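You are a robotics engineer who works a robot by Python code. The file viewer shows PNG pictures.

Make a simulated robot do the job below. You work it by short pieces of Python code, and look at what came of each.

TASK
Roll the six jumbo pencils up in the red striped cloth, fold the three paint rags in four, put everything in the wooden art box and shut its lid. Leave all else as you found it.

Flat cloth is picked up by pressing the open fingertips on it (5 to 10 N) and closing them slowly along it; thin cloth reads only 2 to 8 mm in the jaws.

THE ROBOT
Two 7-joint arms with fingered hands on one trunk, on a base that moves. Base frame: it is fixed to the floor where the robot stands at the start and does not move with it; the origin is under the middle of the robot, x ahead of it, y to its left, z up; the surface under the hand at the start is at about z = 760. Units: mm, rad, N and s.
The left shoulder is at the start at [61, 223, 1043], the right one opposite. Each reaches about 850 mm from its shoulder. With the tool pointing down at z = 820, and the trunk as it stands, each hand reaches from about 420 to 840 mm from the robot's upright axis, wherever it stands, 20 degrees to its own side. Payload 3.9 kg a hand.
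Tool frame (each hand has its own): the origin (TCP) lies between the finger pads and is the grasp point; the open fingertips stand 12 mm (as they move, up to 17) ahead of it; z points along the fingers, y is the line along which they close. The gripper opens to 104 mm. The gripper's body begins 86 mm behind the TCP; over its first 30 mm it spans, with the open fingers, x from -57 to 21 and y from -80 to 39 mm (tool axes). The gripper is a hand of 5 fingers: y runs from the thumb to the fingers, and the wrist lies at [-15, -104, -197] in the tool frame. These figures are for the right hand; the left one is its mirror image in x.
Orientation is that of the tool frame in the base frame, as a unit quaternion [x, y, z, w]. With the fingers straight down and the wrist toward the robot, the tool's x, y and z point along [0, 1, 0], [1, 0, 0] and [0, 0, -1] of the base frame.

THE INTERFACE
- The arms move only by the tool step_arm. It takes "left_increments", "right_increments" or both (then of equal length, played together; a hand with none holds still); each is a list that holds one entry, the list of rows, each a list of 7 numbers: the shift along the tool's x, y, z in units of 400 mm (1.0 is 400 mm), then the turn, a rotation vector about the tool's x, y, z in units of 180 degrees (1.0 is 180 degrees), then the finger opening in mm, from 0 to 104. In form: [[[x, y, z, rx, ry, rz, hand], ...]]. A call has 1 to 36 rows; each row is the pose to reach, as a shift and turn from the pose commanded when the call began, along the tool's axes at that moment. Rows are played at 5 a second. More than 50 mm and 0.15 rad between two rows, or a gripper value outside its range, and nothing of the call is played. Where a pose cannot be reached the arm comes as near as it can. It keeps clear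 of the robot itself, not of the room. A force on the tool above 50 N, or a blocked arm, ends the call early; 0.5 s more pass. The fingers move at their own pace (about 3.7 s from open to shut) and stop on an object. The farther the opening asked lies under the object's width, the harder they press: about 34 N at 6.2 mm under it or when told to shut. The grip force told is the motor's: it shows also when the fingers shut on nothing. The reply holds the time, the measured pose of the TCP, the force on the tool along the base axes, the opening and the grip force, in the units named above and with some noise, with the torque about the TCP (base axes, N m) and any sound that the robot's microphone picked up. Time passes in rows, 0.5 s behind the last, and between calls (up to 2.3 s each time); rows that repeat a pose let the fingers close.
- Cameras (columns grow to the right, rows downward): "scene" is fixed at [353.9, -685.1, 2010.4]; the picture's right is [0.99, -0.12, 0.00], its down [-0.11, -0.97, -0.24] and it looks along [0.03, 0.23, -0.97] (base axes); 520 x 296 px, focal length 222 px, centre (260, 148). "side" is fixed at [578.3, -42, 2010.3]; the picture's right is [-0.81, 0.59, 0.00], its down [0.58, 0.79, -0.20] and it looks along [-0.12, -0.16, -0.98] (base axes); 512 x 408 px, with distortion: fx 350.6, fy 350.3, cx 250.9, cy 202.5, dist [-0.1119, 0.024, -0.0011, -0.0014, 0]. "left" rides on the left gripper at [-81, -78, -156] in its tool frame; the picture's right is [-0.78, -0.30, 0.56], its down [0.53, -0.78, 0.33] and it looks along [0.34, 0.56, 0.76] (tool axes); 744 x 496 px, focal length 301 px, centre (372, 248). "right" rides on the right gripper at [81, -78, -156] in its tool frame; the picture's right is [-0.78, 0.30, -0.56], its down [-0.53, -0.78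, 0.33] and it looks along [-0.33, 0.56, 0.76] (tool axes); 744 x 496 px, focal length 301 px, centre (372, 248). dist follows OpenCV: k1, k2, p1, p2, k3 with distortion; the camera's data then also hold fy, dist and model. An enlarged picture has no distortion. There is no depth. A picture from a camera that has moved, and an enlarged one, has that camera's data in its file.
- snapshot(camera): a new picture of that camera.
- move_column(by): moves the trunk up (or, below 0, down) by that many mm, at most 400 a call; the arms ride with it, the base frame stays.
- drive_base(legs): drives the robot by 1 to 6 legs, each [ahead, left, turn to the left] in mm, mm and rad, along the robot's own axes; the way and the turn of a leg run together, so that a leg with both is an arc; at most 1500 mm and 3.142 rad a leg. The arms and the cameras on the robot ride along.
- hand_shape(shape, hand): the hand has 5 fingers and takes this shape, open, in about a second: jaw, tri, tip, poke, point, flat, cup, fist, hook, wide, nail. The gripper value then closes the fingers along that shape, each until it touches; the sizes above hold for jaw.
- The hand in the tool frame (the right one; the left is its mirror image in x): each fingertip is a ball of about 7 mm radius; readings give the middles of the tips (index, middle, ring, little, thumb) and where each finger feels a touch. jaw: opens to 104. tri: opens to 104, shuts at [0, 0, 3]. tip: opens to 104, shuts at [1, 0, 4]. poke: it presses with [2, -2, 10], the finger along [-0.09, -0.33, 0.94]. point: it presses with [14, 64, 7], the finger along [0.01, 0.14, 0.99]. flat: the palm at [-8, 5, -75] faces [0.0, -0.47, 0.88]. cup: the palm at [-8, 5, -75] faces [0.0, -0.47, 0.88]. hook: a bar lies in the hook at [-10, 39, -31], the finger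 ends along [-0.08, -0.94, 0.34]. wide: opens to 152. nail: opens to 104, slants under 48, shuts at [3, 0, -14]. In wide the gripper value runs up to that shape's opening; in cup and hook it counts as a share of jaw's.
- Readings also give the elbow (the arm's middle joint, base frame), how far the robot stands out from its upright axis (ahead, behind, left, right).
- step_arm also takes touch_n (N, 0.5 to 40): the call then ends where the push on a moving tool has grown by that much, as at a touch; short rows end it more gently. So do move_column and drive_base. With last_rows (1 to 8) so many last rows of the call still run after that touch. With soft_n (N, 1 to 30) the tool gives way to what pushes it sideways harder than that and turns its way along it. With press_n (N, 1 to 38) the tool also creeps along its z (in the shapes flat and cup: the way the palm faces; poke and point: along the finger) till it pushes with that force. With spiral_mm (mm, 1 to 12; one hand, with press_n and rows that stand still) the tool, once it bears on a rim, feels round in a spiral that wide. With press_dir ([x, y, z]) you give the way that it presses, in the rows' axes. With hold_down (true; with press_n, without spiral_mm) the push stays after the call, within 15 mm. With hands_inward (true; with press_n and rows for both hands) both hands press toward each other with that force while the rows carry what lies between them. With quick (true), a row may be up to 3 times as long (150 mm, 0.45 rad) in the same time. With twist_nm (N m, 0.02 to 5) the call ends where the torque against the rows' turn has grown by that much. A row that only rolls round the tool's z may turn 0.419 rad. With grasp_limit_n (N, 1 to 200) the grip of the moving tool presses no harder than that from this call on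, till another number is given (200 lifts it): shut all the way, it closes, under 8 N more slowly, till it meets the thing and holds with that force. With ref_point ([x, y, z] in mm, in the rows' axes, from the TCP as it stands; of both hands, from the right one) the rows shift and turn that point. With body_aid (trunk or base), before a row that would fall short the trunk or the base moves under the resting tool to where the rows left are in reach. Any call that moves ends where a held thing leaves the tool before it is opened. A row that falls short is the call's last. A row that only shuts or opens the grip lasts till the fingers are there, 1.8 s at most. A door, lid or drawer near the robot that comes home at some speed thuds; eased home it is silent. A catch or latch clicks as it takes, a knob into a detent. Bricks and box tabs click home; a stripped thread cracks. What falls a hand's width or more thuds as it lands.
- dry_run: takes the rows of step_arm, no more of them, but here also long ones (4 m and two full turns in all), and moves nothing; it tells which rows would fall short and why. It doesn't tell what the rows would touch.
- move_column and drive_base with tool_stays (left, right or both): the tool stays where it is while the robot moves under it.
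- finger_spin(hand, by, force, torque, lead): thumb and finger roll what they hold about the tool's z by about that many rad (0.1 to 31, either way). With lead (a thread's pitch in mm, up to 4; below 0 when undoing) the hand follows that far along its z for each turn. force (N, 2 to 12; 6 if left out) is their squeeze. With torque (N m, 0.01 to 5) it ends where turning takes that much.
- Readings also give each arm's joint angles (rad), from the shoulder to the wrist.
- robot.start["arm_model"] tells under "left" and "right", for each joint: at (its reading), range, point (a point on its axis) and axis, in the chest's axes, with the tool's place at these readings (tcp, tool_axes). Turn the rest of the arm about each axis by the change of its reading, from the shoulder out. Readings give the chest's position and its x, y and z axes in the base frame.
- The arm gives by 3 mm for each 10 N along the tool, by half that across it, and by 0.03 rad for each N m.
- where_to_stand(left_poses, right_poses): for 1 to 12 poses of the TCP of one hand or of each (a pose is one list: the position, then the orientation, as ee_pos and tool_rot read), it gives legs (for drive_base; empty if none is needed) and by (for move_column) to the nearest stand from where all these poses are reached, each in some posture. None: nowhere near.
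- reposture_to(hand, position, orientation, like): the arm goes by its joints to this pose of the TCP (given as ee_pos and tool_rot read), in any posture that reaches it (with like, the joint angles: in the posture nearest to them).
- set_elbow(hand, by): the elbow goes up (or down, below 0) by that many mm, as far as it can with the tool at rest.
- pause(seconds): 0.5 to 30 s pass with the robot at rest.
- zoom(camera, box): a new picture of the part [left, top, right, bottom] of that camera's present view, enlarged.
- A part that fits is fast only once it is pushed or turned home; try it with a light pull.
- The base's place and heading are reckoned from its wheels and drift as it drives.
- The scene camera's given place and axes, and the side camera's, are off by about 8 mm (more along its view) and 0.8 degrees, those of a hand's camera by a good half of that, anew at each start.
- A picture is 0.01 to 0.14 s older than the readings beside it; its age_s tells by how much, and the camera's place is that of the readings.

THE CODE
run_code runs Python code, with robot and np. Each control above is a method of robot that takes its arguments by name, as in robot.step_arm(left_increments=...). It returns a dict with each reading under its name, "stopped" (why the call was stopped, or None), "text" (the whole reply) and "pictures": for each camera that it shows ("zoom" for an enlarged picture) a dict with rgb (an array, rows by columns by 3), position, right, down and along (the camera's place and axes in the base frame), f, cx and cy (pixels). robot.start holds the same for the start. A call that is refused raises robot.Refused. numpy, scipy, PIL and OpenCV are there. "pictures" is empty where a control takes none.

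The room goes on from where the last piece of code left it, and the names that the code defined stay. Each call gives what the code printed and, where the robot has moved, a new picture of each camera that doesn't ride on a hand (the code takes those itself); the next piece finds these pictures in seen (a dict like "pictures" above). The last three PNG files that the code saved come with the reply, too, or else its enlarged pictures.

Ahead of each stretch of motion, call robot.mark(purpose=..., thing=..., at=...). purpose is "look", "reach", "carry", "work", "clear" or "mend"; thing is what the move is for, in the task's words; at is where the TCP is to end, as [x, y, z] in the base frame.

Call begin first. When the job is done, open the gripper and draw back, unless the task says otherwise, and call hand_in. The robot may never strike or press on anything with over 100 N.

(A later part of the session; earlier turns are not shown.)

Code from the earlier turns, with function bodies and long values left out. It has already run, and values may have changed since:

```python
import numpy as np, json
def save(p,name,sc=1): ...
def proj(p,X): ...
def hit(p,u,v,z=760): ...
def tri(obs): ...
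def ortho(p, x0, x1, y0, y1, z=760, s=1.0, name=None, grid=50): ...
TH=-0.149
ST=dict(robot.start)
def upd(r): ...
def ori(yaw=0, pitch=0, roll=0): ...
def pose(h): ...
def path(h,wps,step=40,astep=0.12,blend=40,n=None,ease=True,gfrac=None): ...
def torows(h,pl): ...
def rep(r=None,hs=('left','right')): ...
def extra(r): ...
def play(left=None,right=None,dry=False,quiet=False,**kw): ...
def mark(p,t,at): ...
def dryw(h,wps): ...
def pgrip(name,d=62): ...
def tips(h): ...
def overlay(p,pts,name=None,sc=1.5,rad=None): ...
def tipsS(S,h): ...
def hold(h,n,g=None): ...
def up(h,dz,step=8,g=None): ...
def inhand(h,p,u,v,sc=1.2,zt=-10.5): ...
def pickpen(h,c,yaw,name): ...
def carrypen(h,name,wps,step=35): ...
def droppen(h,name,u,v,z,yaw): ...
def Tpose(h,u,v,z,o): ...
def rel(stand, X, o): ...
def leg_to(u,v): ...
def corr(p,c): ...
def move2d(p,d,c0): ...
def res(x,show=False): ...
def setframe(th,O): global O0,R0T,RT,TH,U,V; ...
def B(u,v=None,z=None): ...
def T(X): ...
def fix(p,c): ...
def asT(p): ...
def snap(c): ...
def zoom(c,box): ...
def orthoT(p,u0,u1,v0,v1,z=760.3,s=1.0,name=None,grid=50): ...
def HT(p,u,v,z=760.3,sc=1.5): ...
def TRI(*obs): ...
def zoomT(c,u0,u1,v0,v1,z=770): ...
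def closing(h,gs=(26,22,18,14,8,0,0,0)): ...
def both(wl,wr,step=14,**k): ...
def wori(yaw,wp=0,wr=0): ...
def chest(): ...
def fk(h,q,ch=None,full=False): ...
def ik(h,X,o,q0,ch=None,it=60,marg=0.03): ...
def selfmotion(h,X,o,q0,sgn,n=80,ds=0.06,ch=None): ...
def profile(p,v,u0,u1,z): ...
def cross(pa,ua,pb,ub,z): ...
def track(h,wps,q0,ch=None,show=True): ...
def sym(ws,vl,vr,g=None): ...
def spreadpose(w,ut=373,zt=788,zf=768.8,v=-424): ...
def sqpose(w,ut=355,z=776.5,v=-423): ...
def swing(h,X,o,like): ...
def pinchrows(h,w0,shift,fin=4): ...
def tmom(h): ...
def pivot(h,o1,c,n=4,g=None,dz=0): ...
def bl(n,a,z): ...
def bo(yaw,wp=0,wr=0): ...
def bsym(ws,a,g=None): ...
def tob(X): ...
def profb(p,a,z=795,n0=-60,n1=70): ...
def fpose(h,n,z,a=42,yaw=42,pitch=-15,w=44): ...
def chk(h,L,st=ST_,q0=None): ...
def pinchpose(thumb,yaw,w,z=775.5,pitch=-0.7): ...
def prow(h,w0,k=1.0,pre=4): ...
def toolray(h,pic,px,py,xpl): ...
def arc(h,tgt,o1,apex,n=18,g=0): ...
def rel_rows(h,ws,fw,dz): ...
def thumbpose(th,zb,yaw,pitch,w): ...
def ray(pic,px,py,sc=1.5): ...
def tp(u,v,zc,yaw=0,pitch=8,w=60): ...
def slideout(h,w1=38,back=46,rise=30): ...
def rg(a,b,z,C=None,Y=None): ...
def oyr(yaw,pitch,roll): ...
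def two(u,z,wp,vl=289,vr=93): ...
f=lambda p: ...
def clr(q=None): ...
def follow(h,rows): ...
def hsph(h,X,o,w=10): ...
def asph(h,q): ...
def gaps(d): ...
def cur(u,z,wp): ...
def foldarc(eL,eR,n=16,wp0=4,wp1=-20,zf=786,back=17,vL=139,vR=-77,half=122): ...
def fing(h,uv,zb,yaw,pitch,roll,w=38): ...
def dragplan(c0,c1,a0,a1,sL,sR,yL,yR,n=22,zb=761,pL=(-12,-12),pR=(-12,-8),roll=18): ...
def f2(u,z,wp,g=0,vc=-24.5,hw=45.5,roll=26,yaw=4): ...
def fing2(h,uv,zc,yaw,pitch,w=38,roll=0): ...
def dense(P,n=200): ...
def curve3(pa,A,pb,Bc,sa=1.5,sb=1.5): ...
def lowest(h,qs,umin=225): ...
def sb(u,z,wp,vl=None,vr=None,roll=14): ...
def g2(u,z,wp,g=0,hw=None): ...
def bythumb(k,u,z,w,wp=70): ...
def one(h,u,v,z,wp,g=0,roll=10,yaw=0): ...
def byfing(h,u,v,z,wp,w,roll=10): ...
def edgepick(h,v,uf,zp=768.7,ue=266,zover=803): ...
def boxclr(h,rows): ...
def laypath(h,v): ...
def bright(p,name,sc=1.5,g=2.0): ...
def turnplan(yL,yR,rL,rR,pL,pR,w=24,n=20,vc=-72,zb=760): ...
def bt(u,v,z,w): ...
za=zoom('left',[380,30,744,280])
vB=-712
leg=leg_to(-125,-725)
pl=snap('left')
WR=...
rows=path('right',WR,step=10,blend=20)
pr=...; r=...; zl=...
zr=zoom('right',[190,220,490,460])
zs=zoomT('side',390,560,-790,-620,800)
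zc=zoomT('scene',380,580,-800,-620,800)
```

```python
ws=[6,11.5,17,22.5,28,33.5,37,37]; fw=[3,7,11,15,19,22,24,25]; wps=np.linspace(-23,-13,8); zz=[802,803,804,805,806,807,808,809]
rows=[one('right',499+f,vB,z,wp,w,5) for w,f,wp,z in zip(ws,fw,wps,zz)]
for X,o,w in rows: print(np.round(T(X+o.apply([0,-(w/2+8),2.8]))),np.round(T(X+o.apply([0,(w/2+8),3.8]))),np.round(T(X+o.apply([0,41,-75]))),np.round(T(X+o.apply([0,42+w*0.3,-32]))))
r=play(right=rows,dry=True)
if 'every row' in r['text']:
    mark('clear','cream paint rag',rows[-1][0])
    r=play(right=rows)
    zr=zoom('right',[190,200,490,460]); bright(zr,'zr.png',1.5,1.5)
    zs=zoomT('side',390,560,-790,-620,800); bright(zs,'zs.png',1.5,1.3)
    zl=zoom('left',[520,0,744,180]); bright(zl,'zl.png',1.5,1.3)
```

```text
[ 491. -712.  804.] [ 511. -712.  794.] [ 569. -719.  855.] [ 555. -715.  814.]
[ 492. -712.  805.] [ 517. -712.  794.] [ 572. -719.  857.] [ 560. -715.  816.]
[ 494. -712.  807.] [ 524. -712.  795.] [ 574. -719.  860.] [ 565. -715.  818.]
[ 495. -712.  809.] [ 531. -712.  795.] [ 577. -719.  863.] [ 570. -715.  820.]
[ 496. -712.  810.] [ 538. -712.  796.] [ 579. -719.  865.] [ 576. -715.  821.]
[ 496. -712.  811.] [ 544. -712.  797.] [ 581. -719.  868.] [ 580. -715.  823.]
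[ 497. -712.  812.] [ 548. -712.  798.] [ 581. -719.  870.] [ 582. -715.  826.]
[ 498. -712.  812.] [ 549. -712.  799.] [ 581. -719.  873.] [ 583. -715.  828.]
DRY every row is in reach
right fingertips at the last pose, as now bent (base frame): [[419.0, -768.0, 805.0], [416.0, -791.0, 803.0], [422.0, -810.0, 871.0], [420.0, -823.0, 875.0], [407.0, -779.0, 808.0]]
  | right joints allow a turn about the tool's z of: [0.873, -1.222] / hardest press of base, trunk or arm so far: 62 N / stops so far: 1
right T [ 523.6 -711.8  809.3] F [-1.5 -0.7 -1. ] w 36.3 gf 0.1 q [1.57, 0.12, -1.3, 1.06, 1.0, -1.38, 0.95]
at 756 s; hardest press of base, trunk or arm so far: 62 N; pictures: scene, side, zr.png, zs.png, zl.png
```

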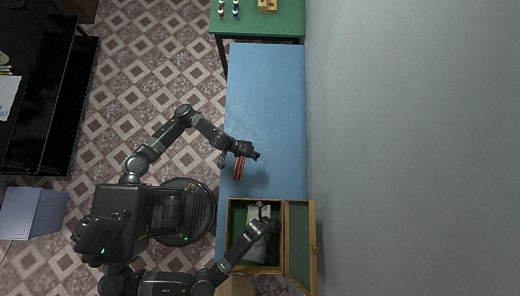

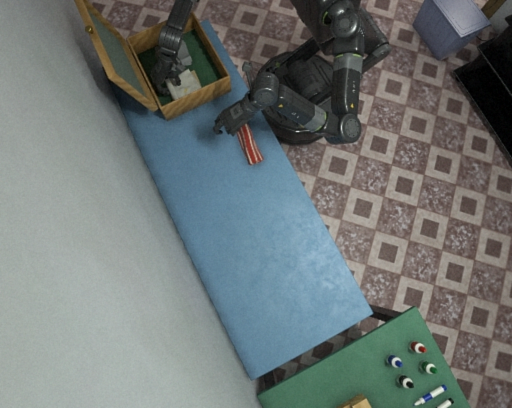

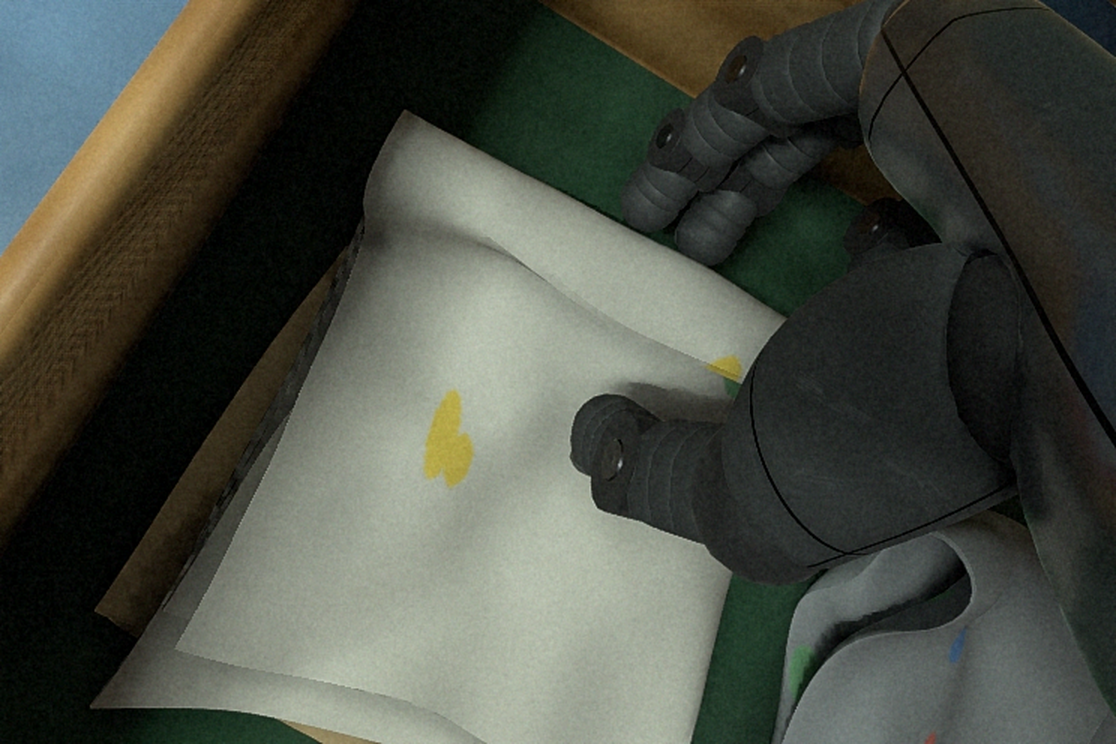

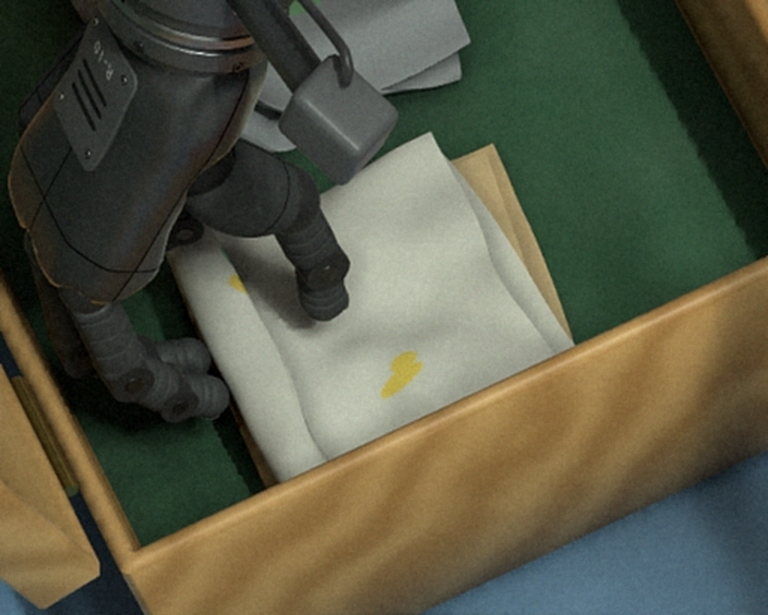

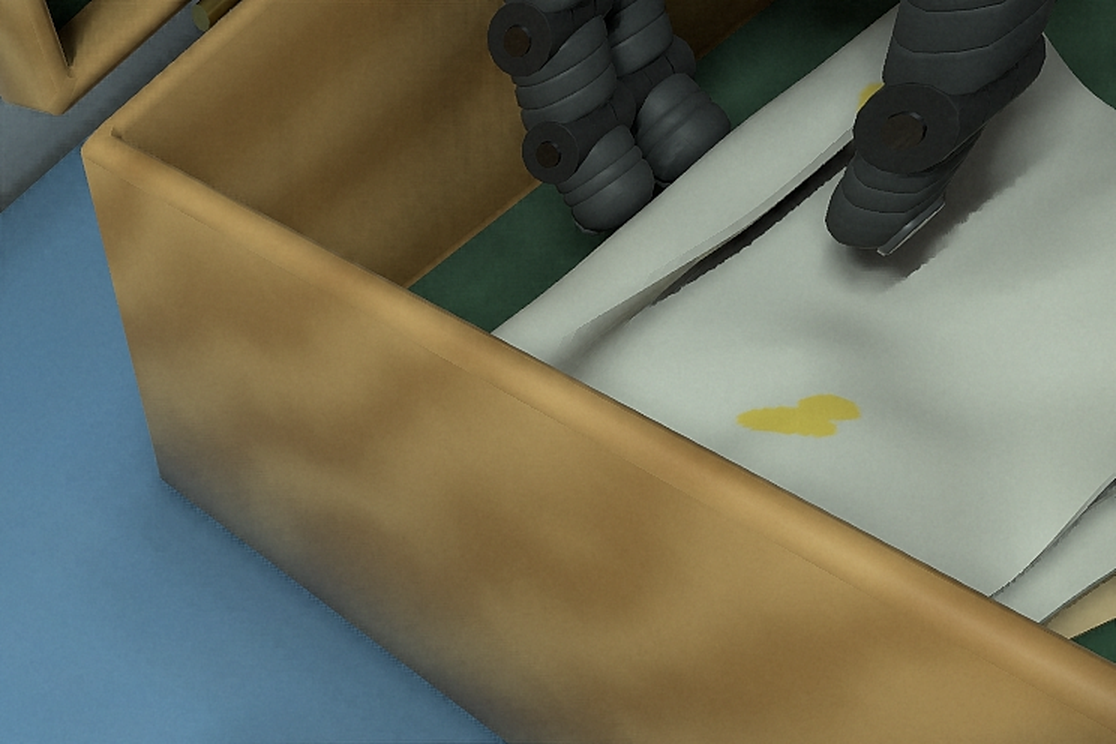

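```python
WR=[one('right',525,vB,838,-12,37,5),one('right',505,-765,888,-8,37,3),one('right',462,-845,885,-2,37,0)]
rows=path('right',WR,step=16,blend=25)
print(len(rows),boxclr('right',rows))
r=play(right=rows,dry=True)
if 'every row' in r['text']:
    mark('clear','cream paint rag',WR[-1][0])
    r=play(right=rows)
    pr=snap('right'); bright(pr,'r.png',1.5,1.5)
    zs=zoomT('side',380,580,-950,-620,790); bright(zs,'zs.png',1.5,1.3)
    zl=zoom('left',[520,0,744,180]); bright(zl,'zl.png',1.5,1.3)
```

```text
14 [-19, -19, -6, 1, 9, 16, 24, 32, 40, 48, 56, 62, 68, 70]
DRY every row is in reach
right fingertips at the last pose, as now bent (base frame): [[363.0, -896.0, 880.0], [361.0, -913.0, 880.0], [328.0, -925.0, 940.0], [326.0, -936.0, 947.0], [311.0, -898.0, 883.0]]
  | right joints allow a turn about the tool's z of: [2.269, -2.443] / hardest press of base, trunk or arm so far: 62 N / stops so far: 1
right T [ 462.7 -845.2  884.7] F [-0.7 -0.8 -1. ] w 36.5 gf 0.2 q [1.6, 0.59, -1.24, 1.74, 0.95, -1.54, 1.05]
at 759 s; hardest press of base, trunk or arm so far: 62 N; pictures: scene, side, r.png, zs.png, zl.png
```

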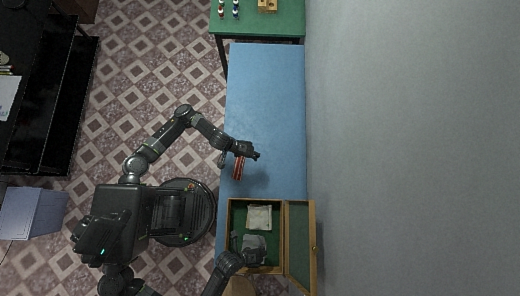

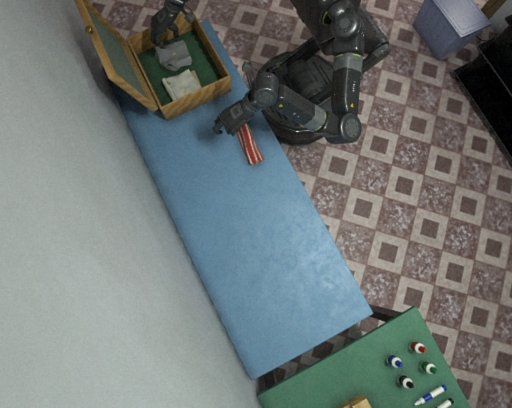

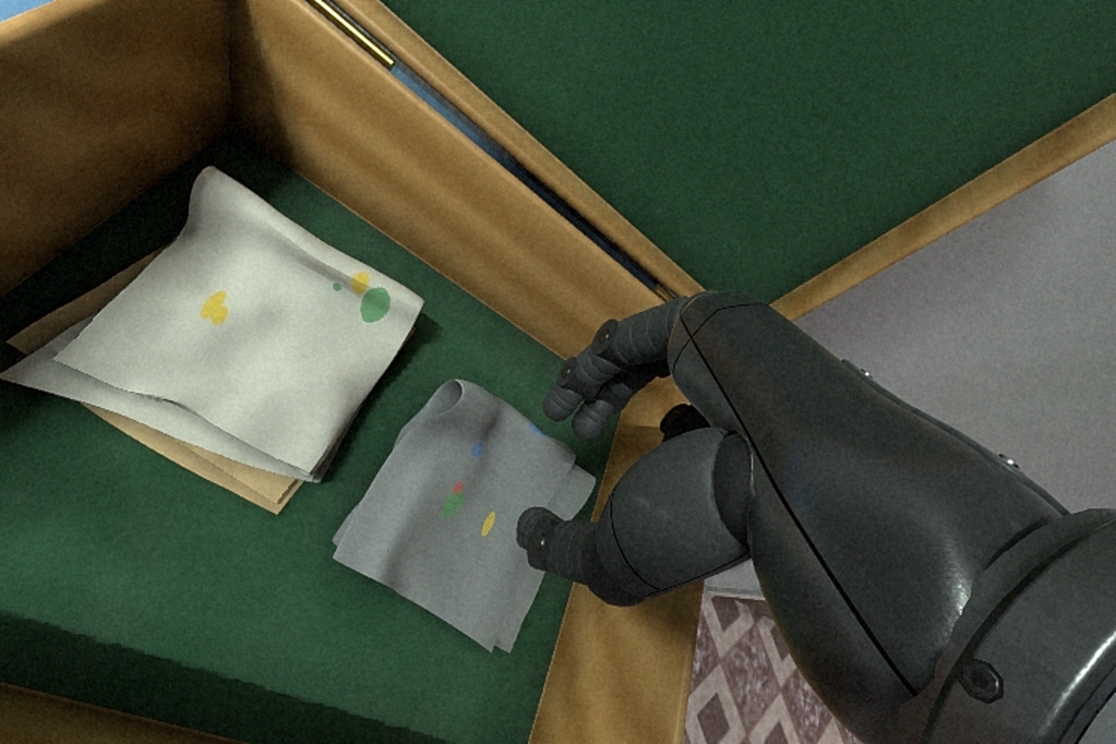

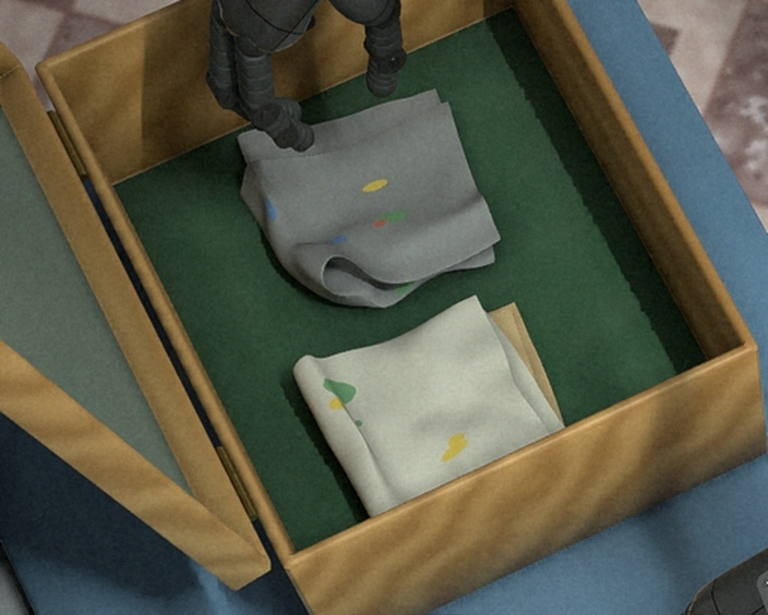

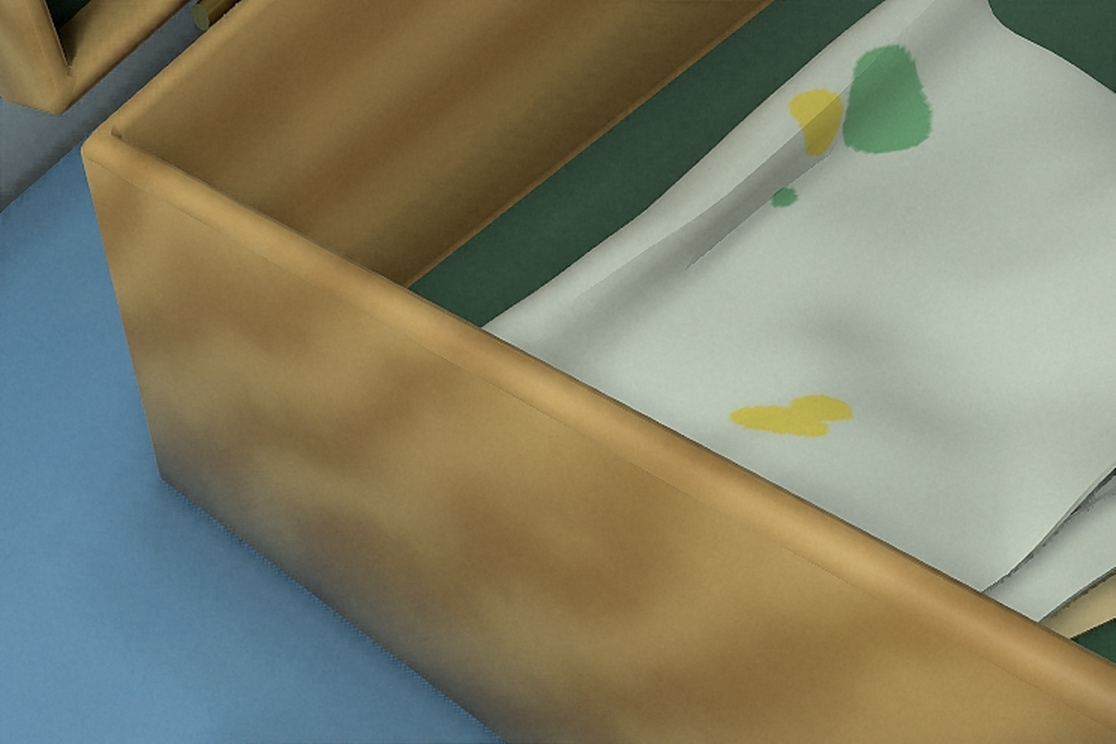

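```python
zr=zoom('right',[205,235,415,445]); bright(zr,'zr.png',1.5,1.9)
zs=zoomT('side',400,550,-940,-780,790); bright(zs,'zs.png',1.5,1.5)
zc=zoomT('scene',390,560,-950,-770,790); bright(zc,'zc.png',1.5,1.6)
```

```text
at 759 s; hardest press of base, trunk or arm so far: 62 N; pictures: zr.png, zs.png, zc.png
```

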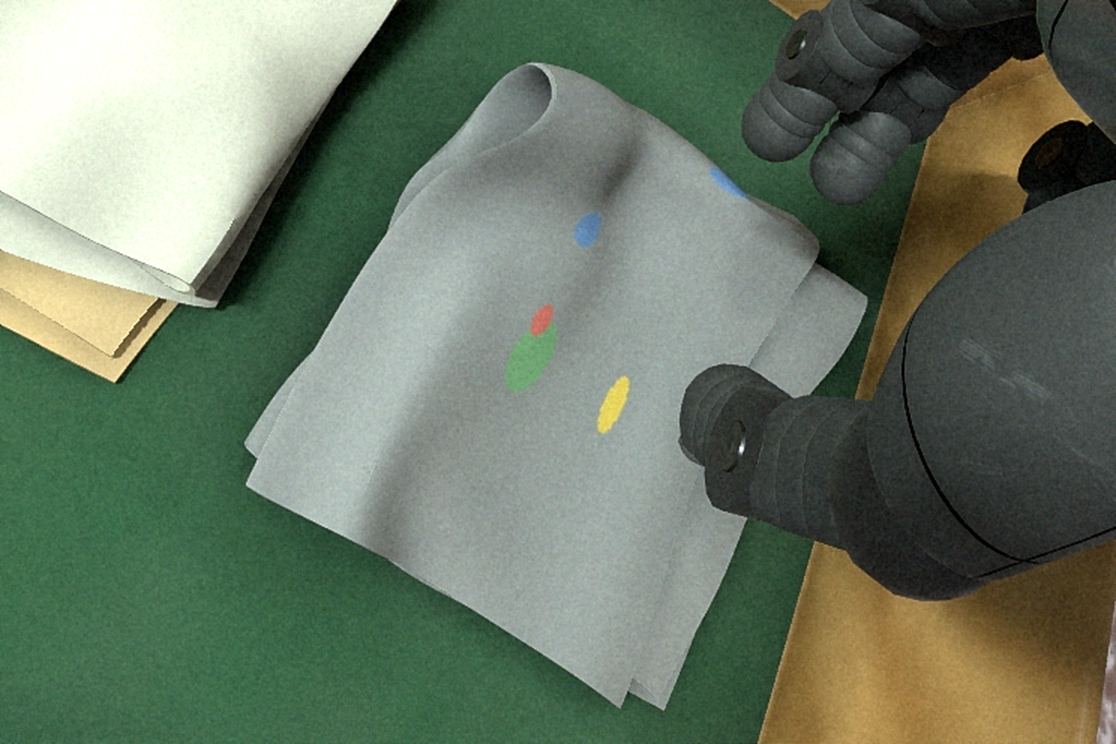

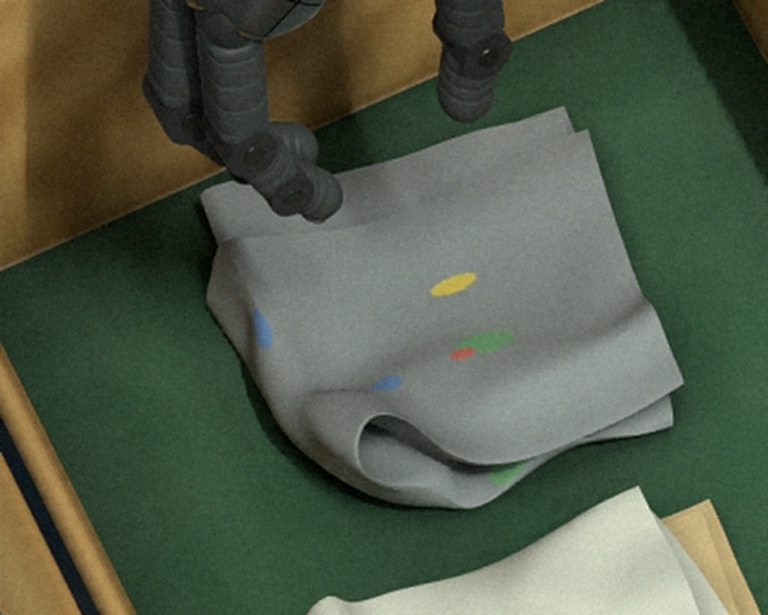

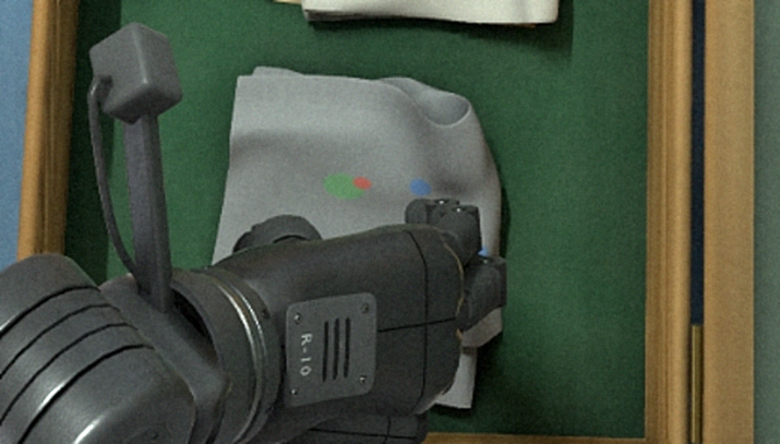

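```python
for n,a,b in [('loop right rim',(551,92),(385,414)),('loop far rim',(535,63),(357,450)),('blue',(588,229),(388,383)),('red',(542,320),(463,354)),('yellow',(613,404),(453,284)),('blue crease',(730,183),(262,328)),('top FR',(818,245),(232,238)),('low FR',(867,298),(201,192)),('top NL',(247,485),(683,383)),('low NL',(245,443),(672,427)),('top NR',(622,708),(588,130)),('low NR',(664,710),(564,107))]:
    print(n,TRI((zr,*a,1.5),(zs,*b,1.5)))
print([T(t) for t in tips('right')])
for n,a,b in [('loop right rim',(551,92),(540,262)),('loop far rim',(535,63),(515,247)),('blue',(588,229),(630,281)),('yellow',(613,404),(778,306))]:
    print(n,'za',TRI((zr,*a,1.5),(za,*b,1.5)))
```

```text
loop right rim (array([ 494.3, -807.5,  821.2]), [2.2176119161259518, 2.217611916125787])
loop far rim (array([ 505.1, -805. ,  811.4]), [0.22521889709729878, 0.22521889709717216])
blue (array([ 485.3, -841.7,  784.6]), [0.6652696915758641, 0.665269691575465])
red (array([ 459.9, -841.2,  782.8]), [0.8483378624974081, 0.848337862497302])
yellow (array([ 451.3, -869.7,  776.7]), [0.6744719479499883, 0.6744719479498321])
blue crease (array([ 512.8, -869.8,  795.2]), [0.21034758328671632, 0.21034758328664505])
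top FR (array([ 508.1, -898.7,  801. ]), [0.11401396617248005, 0.11401396617231463])
low FR (array([ 509. , -929.1,  786.4]), [0.422957713903754, 0.4229577139038512])
top NL (array([ 402.8, -799.2,  782.2]), [1.079909318035424, 1.0799093180354702])
low NL (array([ 410.7, -796.5,  767.9]), [0.994326437868145, 0.9943264378682948])
top NR (array([ 389.8, -900.2,  777. ]), [1.8058342141263142, 1.805834214126219])
low NR (array([ 392.9, -910.5,  778.2]), [1.5025960227326929, 1.5025960227324604])
[array([ 488.7, -836.6,  879.7]), array([ 488.8, -852.6,  879.5]), array([ 458. , -869.8,  939.9]), array([ 456.9, -881. ,  946.9]), array([ 437. , -844.8,  882. ])]
loop right rim za (array([ 505.2, -814.8,  799.6]), [1.276489410369293, 1.2764894103690252])
loop far rim za (array([ 501.4, -803.8,  817.9]), [0.37444209666343514, 0.3744420966632003])
blue za (array([ 488. , -841.8,  781.5]), [1.7364988995065507, 1.7364988995063473])
yellow za (array([ 453.4, -870.5,  772.8]), [1.564380842483553, 1.5643808424835708])
at 759 s; hardest press of base, trunk or arm so far: 62 N; pictures: none, as the robot has not moved
```

```python
ft=np.array(ST['right_fingertips'][0],float); print(ft)
def byidx(u,v,z,wp,roll=0,w=37):
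    X,o,_=one('right',0,0,0,wp,0,roll); return (B(u,v,z)-o.apply(ft),o,w)
W=[byidx(489,-832,842,-12),byidx(489,-826,823,-17),byidx(497,-807,815,-18),byidx(506,-795,799,-18),byidx(510,-791,786,-18)]
rows=path('right',W,step=7,blend=8)
print(len(rows),boxclr('right',rows))
r=play(right=rows,dry=True)
if 'every row' in r['text']:
    mark('work','grey paint rag',W[-1][0])
    r=play(right=rows)
    print([T(t) for t in tips('right')])
    zr=zoom('right',[180,180,480,460]); bright(zr,'zr.png',1.5,1.8)
    zs=zoomT('side',380,580,-950,-700,790); bright(zs,'zs.png',1.5,1.4)
    zc=zoomT('scene',380,570,-950,-740,790); bright(zc,'zc.png',1.5,1.6)
```

```text
[ 8.7 26.1  4. ]
18 [67, 63, 58, 52, 47, 43, 40, 37, 35, 33, 30, 27, 25, 22, 19, 17, 16, 15]
DRY every row is in reach
right fingertips at the last pose, as now bent (base frame): [[391.0, -854.0, 786.0], [389.0, -871.0, 786.0], [373.0, -886.0, 853.0], [373.0, -897.0, 859.0], [341.0, -856.0, 803.0]]
  | right joints allow a turn about the tool's z of: [1.396, -1.571] / hardest press of base, trunk or arm so far: 62 N / stops so far: 1
right T [ 486.4 -800.   798.1] F [-1.3 -0.6 -1.2] w 36.5 gf 0.0 q [1.54, 0.35, -1.3, 1.3, 1.06, -1.5, 0.9]
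[array([ 510. , -791.3,  786.2]), array([ 510.1, -807.3,  785.9]), array([ 497.1, -824.5,  852.5]), array([ 498.1, -835.8,  859.6]), array([ 461. , -799.7,  802.6])]
at 763 s; hardest press of base, trunk or arm so far: 62 N; pictures: scene, side, zr.png, zs.png, zc.png
```

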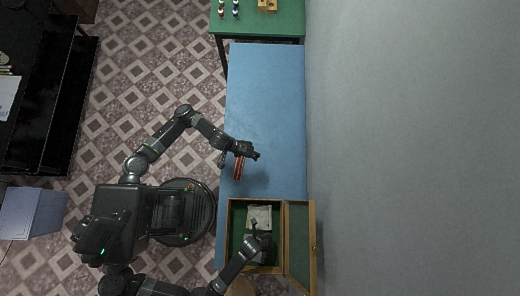

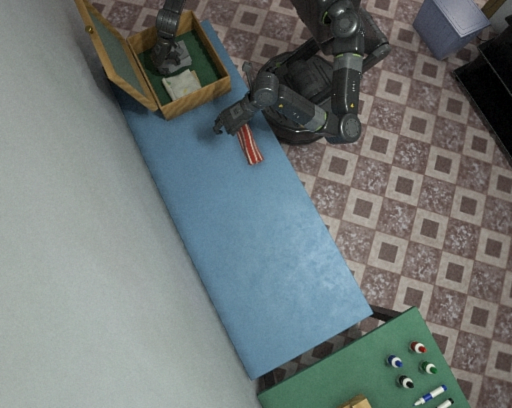

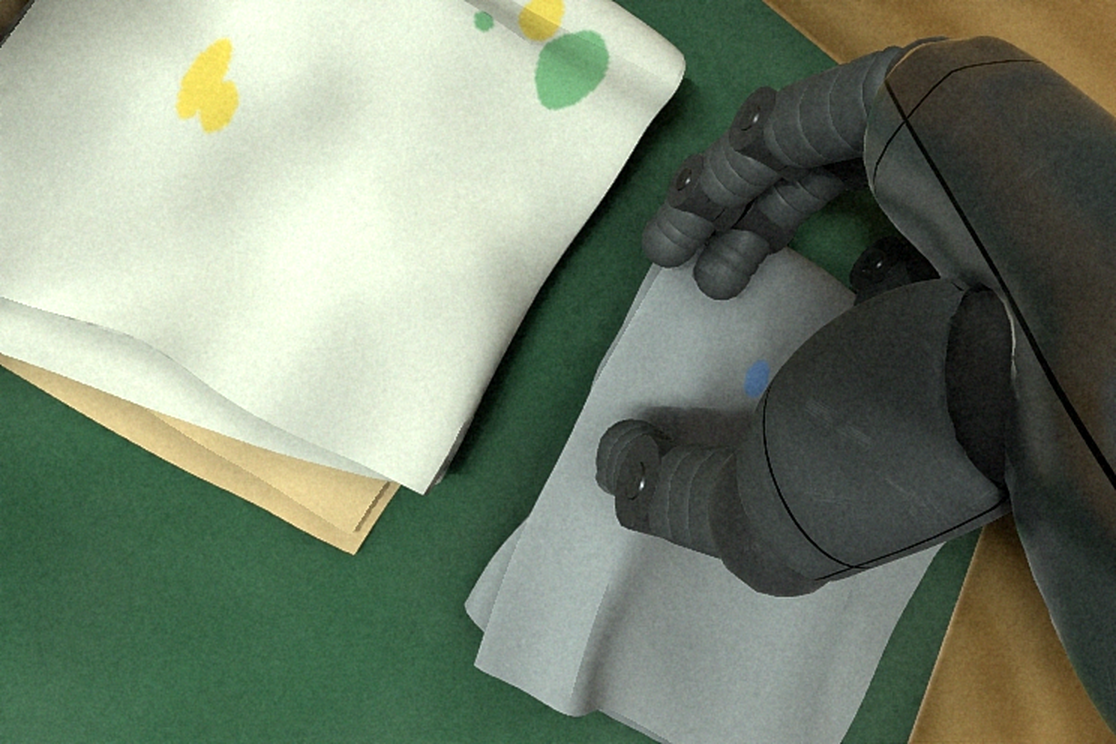

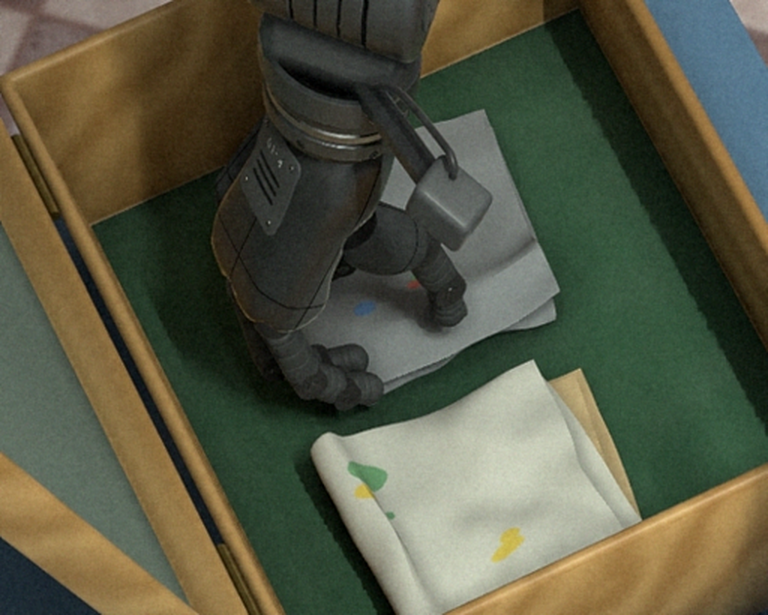

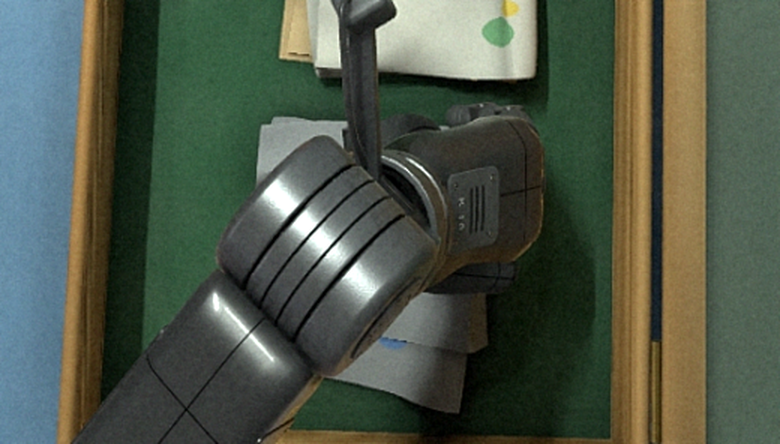

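```python
W=[byidx(510,-791,825,-17),one('right',470,-850,915,-10,45,2),one('right',410,-1020,960,-5,60,5)]
rows=path('right',W,step=22,blend=30)
print(len(rows),boxclr('right',rows))
r=play(right=rows,dry=True)
if 'every row' in r['text']:
    mark('clear','grey paint rag',W[-1][0])
    r=play(right=rows)
    pr=snap('right'); bright(pr,'r.png',1.5,1.5)
    zs=zoomT('side',380,580,-950,-620,790); bright(zs,'zs.png',1.5,1.4)
    zl=zoom('left',[340,270,660,490]); bright(zl,'zl.png',1.5,1.1)
```

```text
16 [15, 16, 22, 35, 47, 56, 65, 70, 58, 51, 49, 53, 61, 73, 84, 90]
DRY every row is in reach
right fingertips at the last pose, as now bent (base frame): [[286.0, -1061.0, 954.0], [283.0, -1078.0, 952.0], [252.0, -1096.0, 1012.0], [250.0, -1108.0, 1018.0], [233.0, -1063.0, 958.0]]
  | right joints allow a turn about the tool's z of: [2.443, -2.094] / hardest press of base, trunk or arm so far: 62 N / stops so far: 1
right T [  410.  -1019.6   959.1] F [-0.9 -0.6 -0.7] w 58.8 gf 0.0 q [1.64, 1.07, -1.04, 1.83, 1.32, -1.53, 0.72]
at 768 s; hardest press of base, trunk or arm so far: 62 N; pictures: scene, side, r.png, zs.png, zl.png
```

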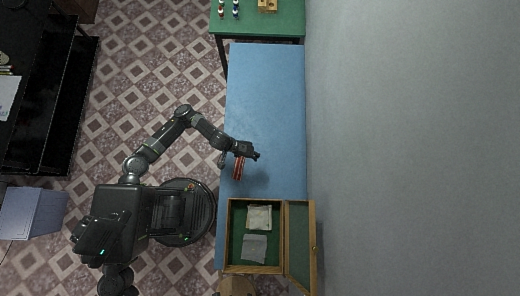

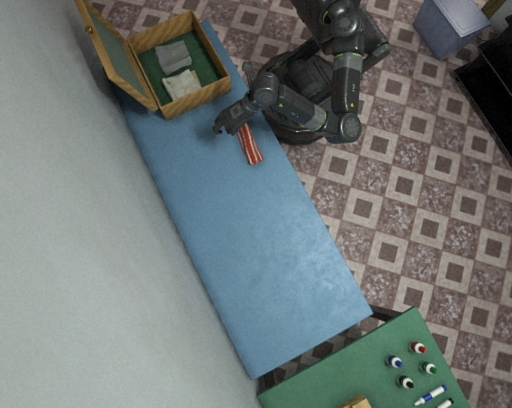

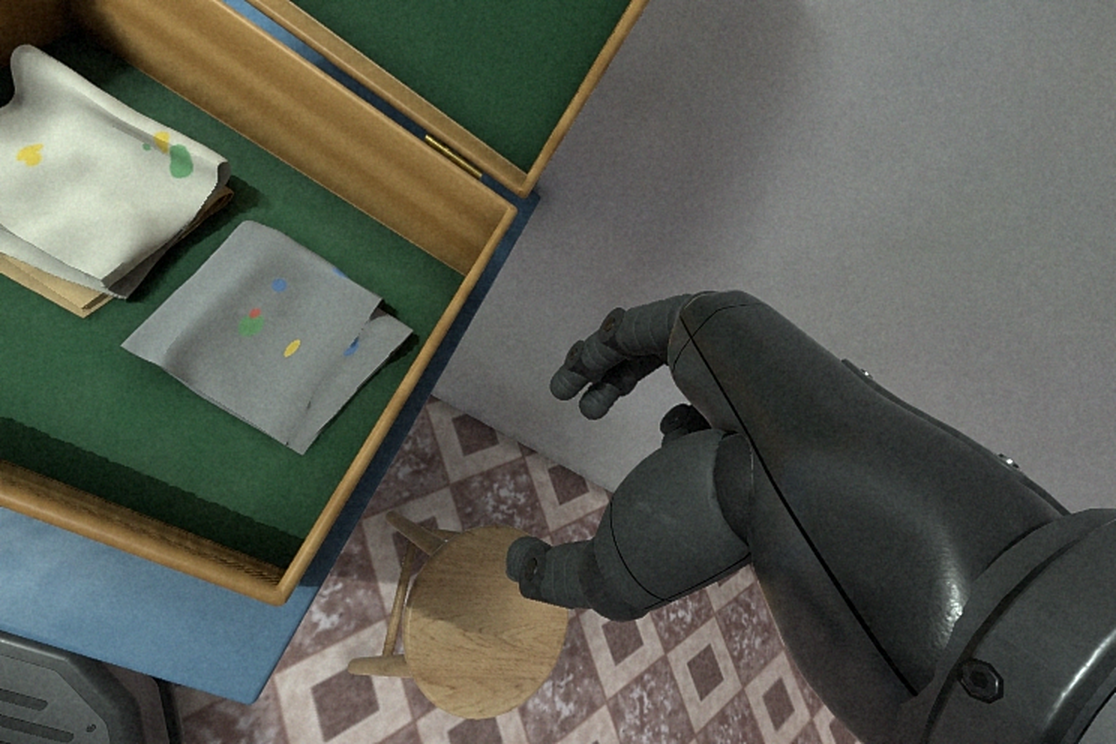

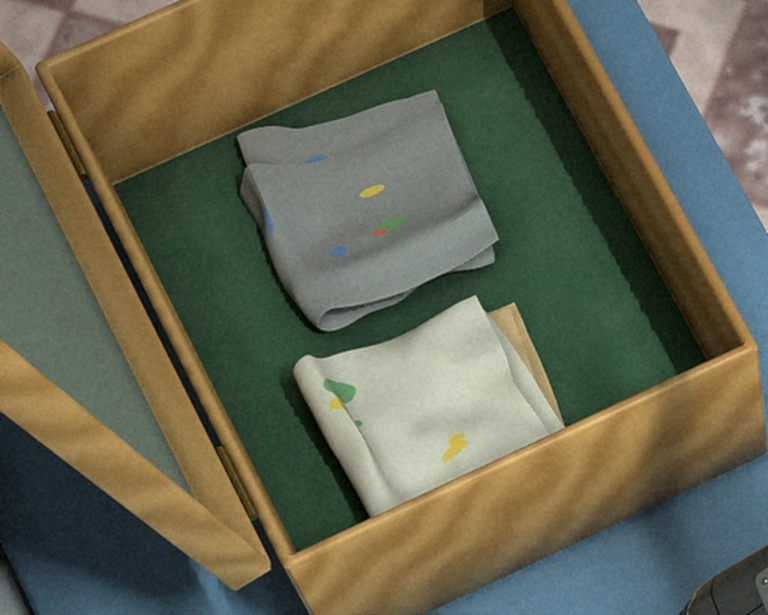

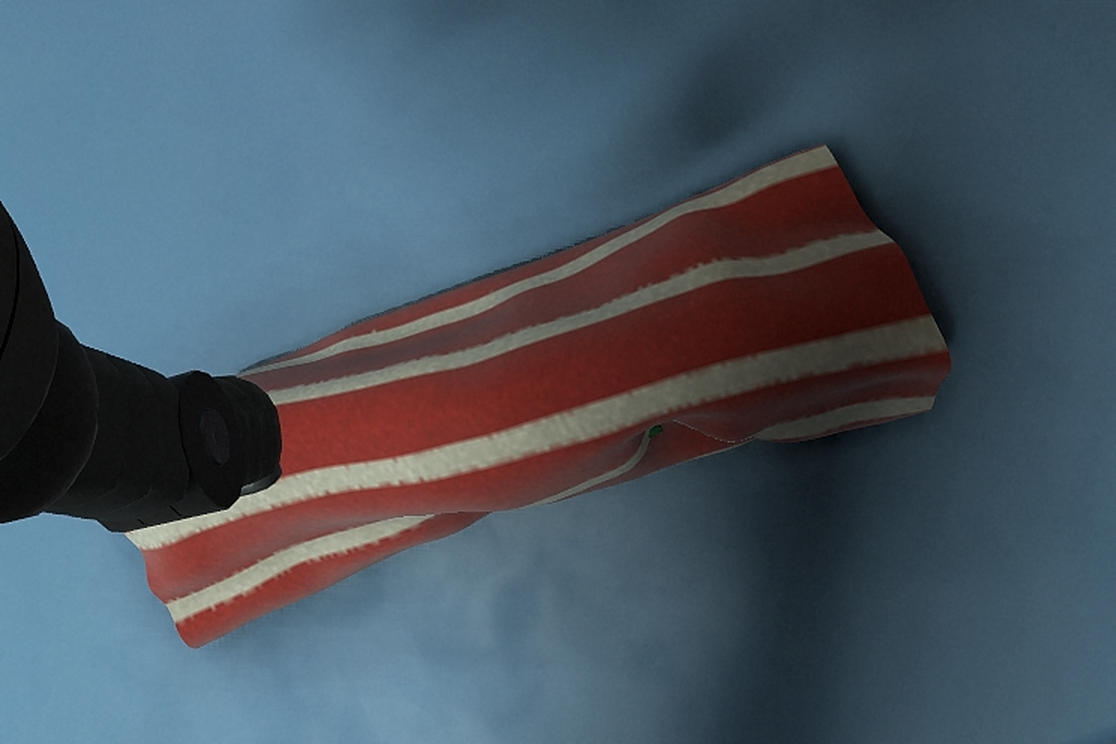

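```python
z1=zoom('left',[490,365,580,425]); bright(z1,'z1.png',1.5,2.0)
zs=zoomT('side',310,430,-530,-280,775); bright(zs,'zs.png',1.5,1.3)
zc=zoomT('scene',290,450,-540,-270,775); bright(zc,'zc.png',1.5,1.3)
for n,a in [('FR',(826,146)),('NR',(934,408)),('NL',(195,648)),('green',(655,432)),('far mid',(540,258)),('near mid',(560,505))]:
    print(n,HT(zl,*a,770),HT(zl,*a,780))
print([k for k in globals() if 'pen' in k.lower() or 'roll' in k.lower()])
```

```text
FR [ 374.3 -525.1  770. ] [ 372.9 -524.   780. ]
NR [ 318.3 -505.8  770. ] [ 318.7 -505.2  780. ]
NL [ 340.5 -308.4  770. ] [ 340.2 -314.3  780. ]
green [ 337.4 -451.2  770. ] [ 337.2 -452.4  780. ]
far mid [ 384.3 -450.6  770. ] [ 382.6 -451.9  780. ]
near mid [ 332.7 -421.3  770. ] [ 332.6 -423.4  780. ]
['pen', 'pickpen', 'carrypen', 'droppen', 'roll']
at 768 s; hardest press of base, trunk or arm so far: 62 N; pictures: z1.png, zs.png, zc.png
```

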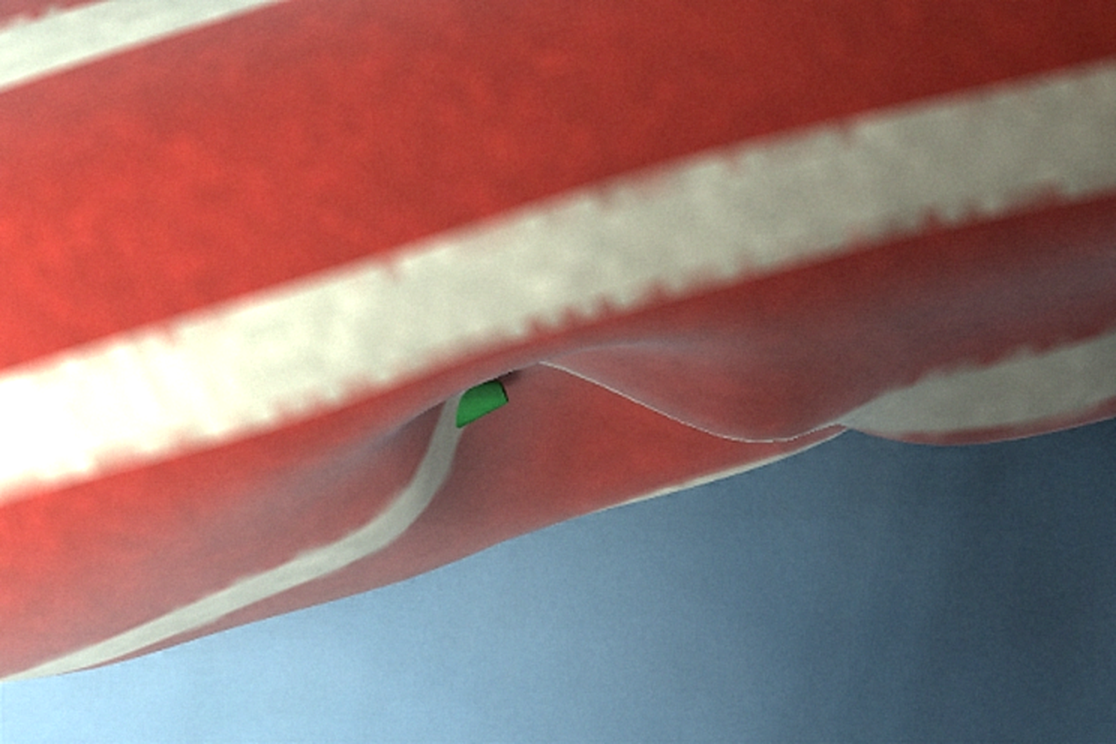

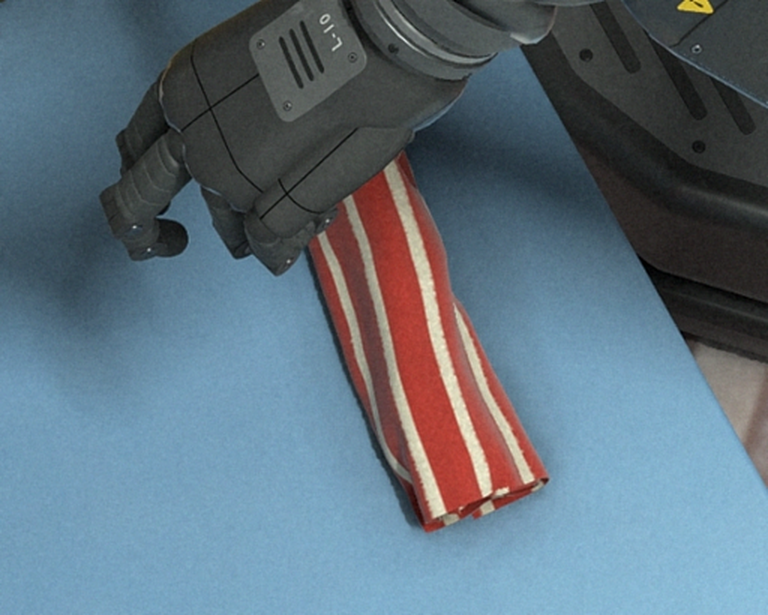

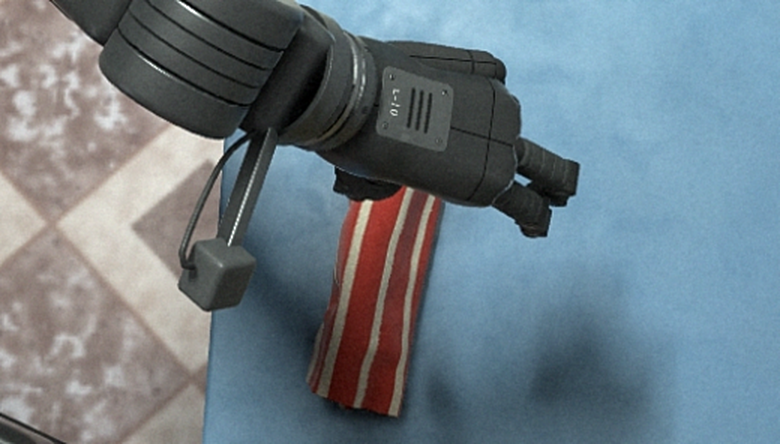

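```python
import linecache
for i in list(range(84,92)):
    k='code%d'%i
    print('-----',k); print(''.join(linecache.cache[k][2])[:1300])
zR=zoom('left',[555,295,625,410]); bright(zR,'z1.png',1.5,1.6)
```

```text
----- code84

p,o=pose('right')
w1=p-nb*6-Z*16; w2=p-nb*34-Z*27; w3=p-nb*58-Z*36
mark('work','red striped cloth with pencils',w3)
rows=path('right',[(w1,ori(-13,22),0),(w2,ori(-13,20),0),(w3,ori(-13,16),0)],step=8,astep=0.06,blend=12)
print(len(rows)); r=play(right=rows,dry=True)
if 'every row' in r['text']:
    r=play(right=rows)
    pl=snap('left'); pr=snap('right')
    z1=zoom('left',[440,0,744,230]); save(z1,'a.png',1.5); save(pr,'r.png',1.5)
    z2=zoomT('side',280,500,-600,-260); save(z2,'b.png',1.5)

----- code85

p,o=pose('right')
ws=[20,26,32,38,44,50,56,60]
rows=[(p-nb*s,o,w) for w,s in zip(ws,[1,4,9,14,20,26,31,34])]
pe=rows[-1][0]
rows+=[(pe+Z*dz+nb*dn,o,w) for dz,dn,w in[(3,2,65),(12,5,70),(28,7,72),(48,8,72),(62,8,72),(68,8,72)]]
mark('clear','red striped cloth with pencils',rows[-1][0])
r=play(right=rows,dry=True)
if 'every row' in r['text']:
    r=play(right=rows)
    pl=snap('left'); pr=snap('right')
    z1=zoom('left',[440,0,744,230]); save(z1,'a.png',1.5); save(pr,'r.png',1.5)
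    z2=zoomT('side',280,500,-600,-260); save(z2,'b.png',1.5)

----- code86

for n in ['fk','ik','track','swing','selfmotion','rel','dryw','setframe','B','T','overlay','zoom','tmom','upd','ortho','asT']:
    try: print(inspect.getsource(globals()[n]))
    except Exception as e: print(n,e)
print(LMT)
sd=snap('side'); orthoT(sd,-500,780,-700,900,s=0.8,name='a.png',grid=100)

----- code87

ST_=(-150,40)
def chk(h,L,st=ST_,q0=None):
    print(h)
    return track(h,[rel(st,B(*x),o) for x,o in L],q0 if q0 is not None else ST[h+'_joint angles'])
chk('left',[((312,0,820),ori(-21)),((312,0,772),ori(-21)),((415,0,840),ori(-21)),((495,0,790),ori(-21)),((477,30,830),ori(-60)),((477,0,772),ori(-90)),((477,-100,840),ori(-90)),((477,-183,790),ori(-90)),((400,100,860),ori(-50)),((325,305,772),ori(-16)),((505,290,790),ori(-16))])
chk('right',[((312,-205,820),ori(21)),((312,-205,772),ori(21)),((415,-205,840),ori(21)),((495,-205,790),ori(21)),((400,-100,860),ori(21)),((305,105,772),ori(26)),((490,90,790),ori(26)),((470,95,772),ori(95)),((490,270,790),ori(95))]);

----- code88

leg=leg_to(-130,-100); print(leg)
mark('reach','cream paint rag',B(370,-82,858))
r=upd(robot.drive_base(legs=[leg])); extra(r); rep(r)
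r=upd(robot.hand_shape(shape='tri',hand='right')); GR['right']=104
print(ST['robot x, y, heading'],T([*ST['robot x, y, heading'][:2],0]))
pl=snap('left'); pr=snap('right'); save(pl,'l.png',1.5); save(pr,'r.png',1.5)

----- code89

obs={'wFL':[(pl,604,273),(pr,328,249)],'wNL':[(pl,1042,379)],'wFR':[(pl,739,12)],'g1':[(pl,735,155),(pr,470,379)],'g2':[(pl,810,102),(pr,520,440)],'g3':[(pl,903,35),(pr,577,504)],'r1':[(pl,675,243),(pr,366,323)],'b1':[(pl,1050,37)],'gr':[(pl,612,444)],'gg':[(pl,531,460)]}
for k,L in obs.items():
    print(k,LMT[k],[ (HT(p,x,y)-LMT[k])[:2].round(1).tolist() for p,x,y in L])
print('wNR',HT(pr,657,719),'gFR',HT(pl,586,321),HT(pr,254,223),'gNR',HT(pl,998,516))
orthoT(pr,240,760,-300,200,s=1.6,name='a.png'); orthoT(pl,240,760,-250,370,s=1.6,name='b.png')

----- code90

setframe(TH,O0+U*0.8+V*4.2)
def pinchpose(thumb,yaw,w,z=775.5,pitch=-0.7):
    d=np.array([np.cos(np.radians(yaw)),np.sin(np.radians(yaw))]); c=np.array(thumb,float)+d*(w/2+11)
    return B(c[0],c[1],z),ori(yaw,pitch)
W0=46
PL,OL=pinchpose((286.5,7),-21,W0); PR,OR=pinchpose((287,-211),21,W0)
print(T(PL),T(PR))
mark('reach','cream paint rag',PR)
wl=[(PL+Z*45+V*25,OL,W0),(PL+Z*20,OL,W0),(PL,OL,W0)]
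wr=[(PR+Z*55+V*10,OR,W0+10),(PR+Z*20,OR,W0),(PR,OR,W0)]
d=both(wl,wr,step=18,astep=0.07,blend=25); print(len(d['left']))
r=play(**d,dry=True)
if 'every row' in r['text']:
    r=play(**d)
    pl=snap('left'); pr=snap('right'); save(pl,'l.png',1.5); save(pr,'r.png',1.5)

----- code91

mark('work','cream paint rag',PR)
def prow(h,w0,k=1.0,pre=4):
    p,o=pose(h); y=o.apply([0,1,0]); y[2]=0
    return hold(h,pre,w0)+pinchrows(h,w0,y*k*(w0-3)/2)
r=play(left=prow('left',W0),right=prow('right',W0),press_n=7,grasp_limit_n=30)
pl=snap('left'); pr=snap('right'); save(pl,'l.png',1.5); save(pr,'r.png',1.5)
at 768 s; hardest press of base, trunk or arm so far: 62 N; pictures: z1.png
```

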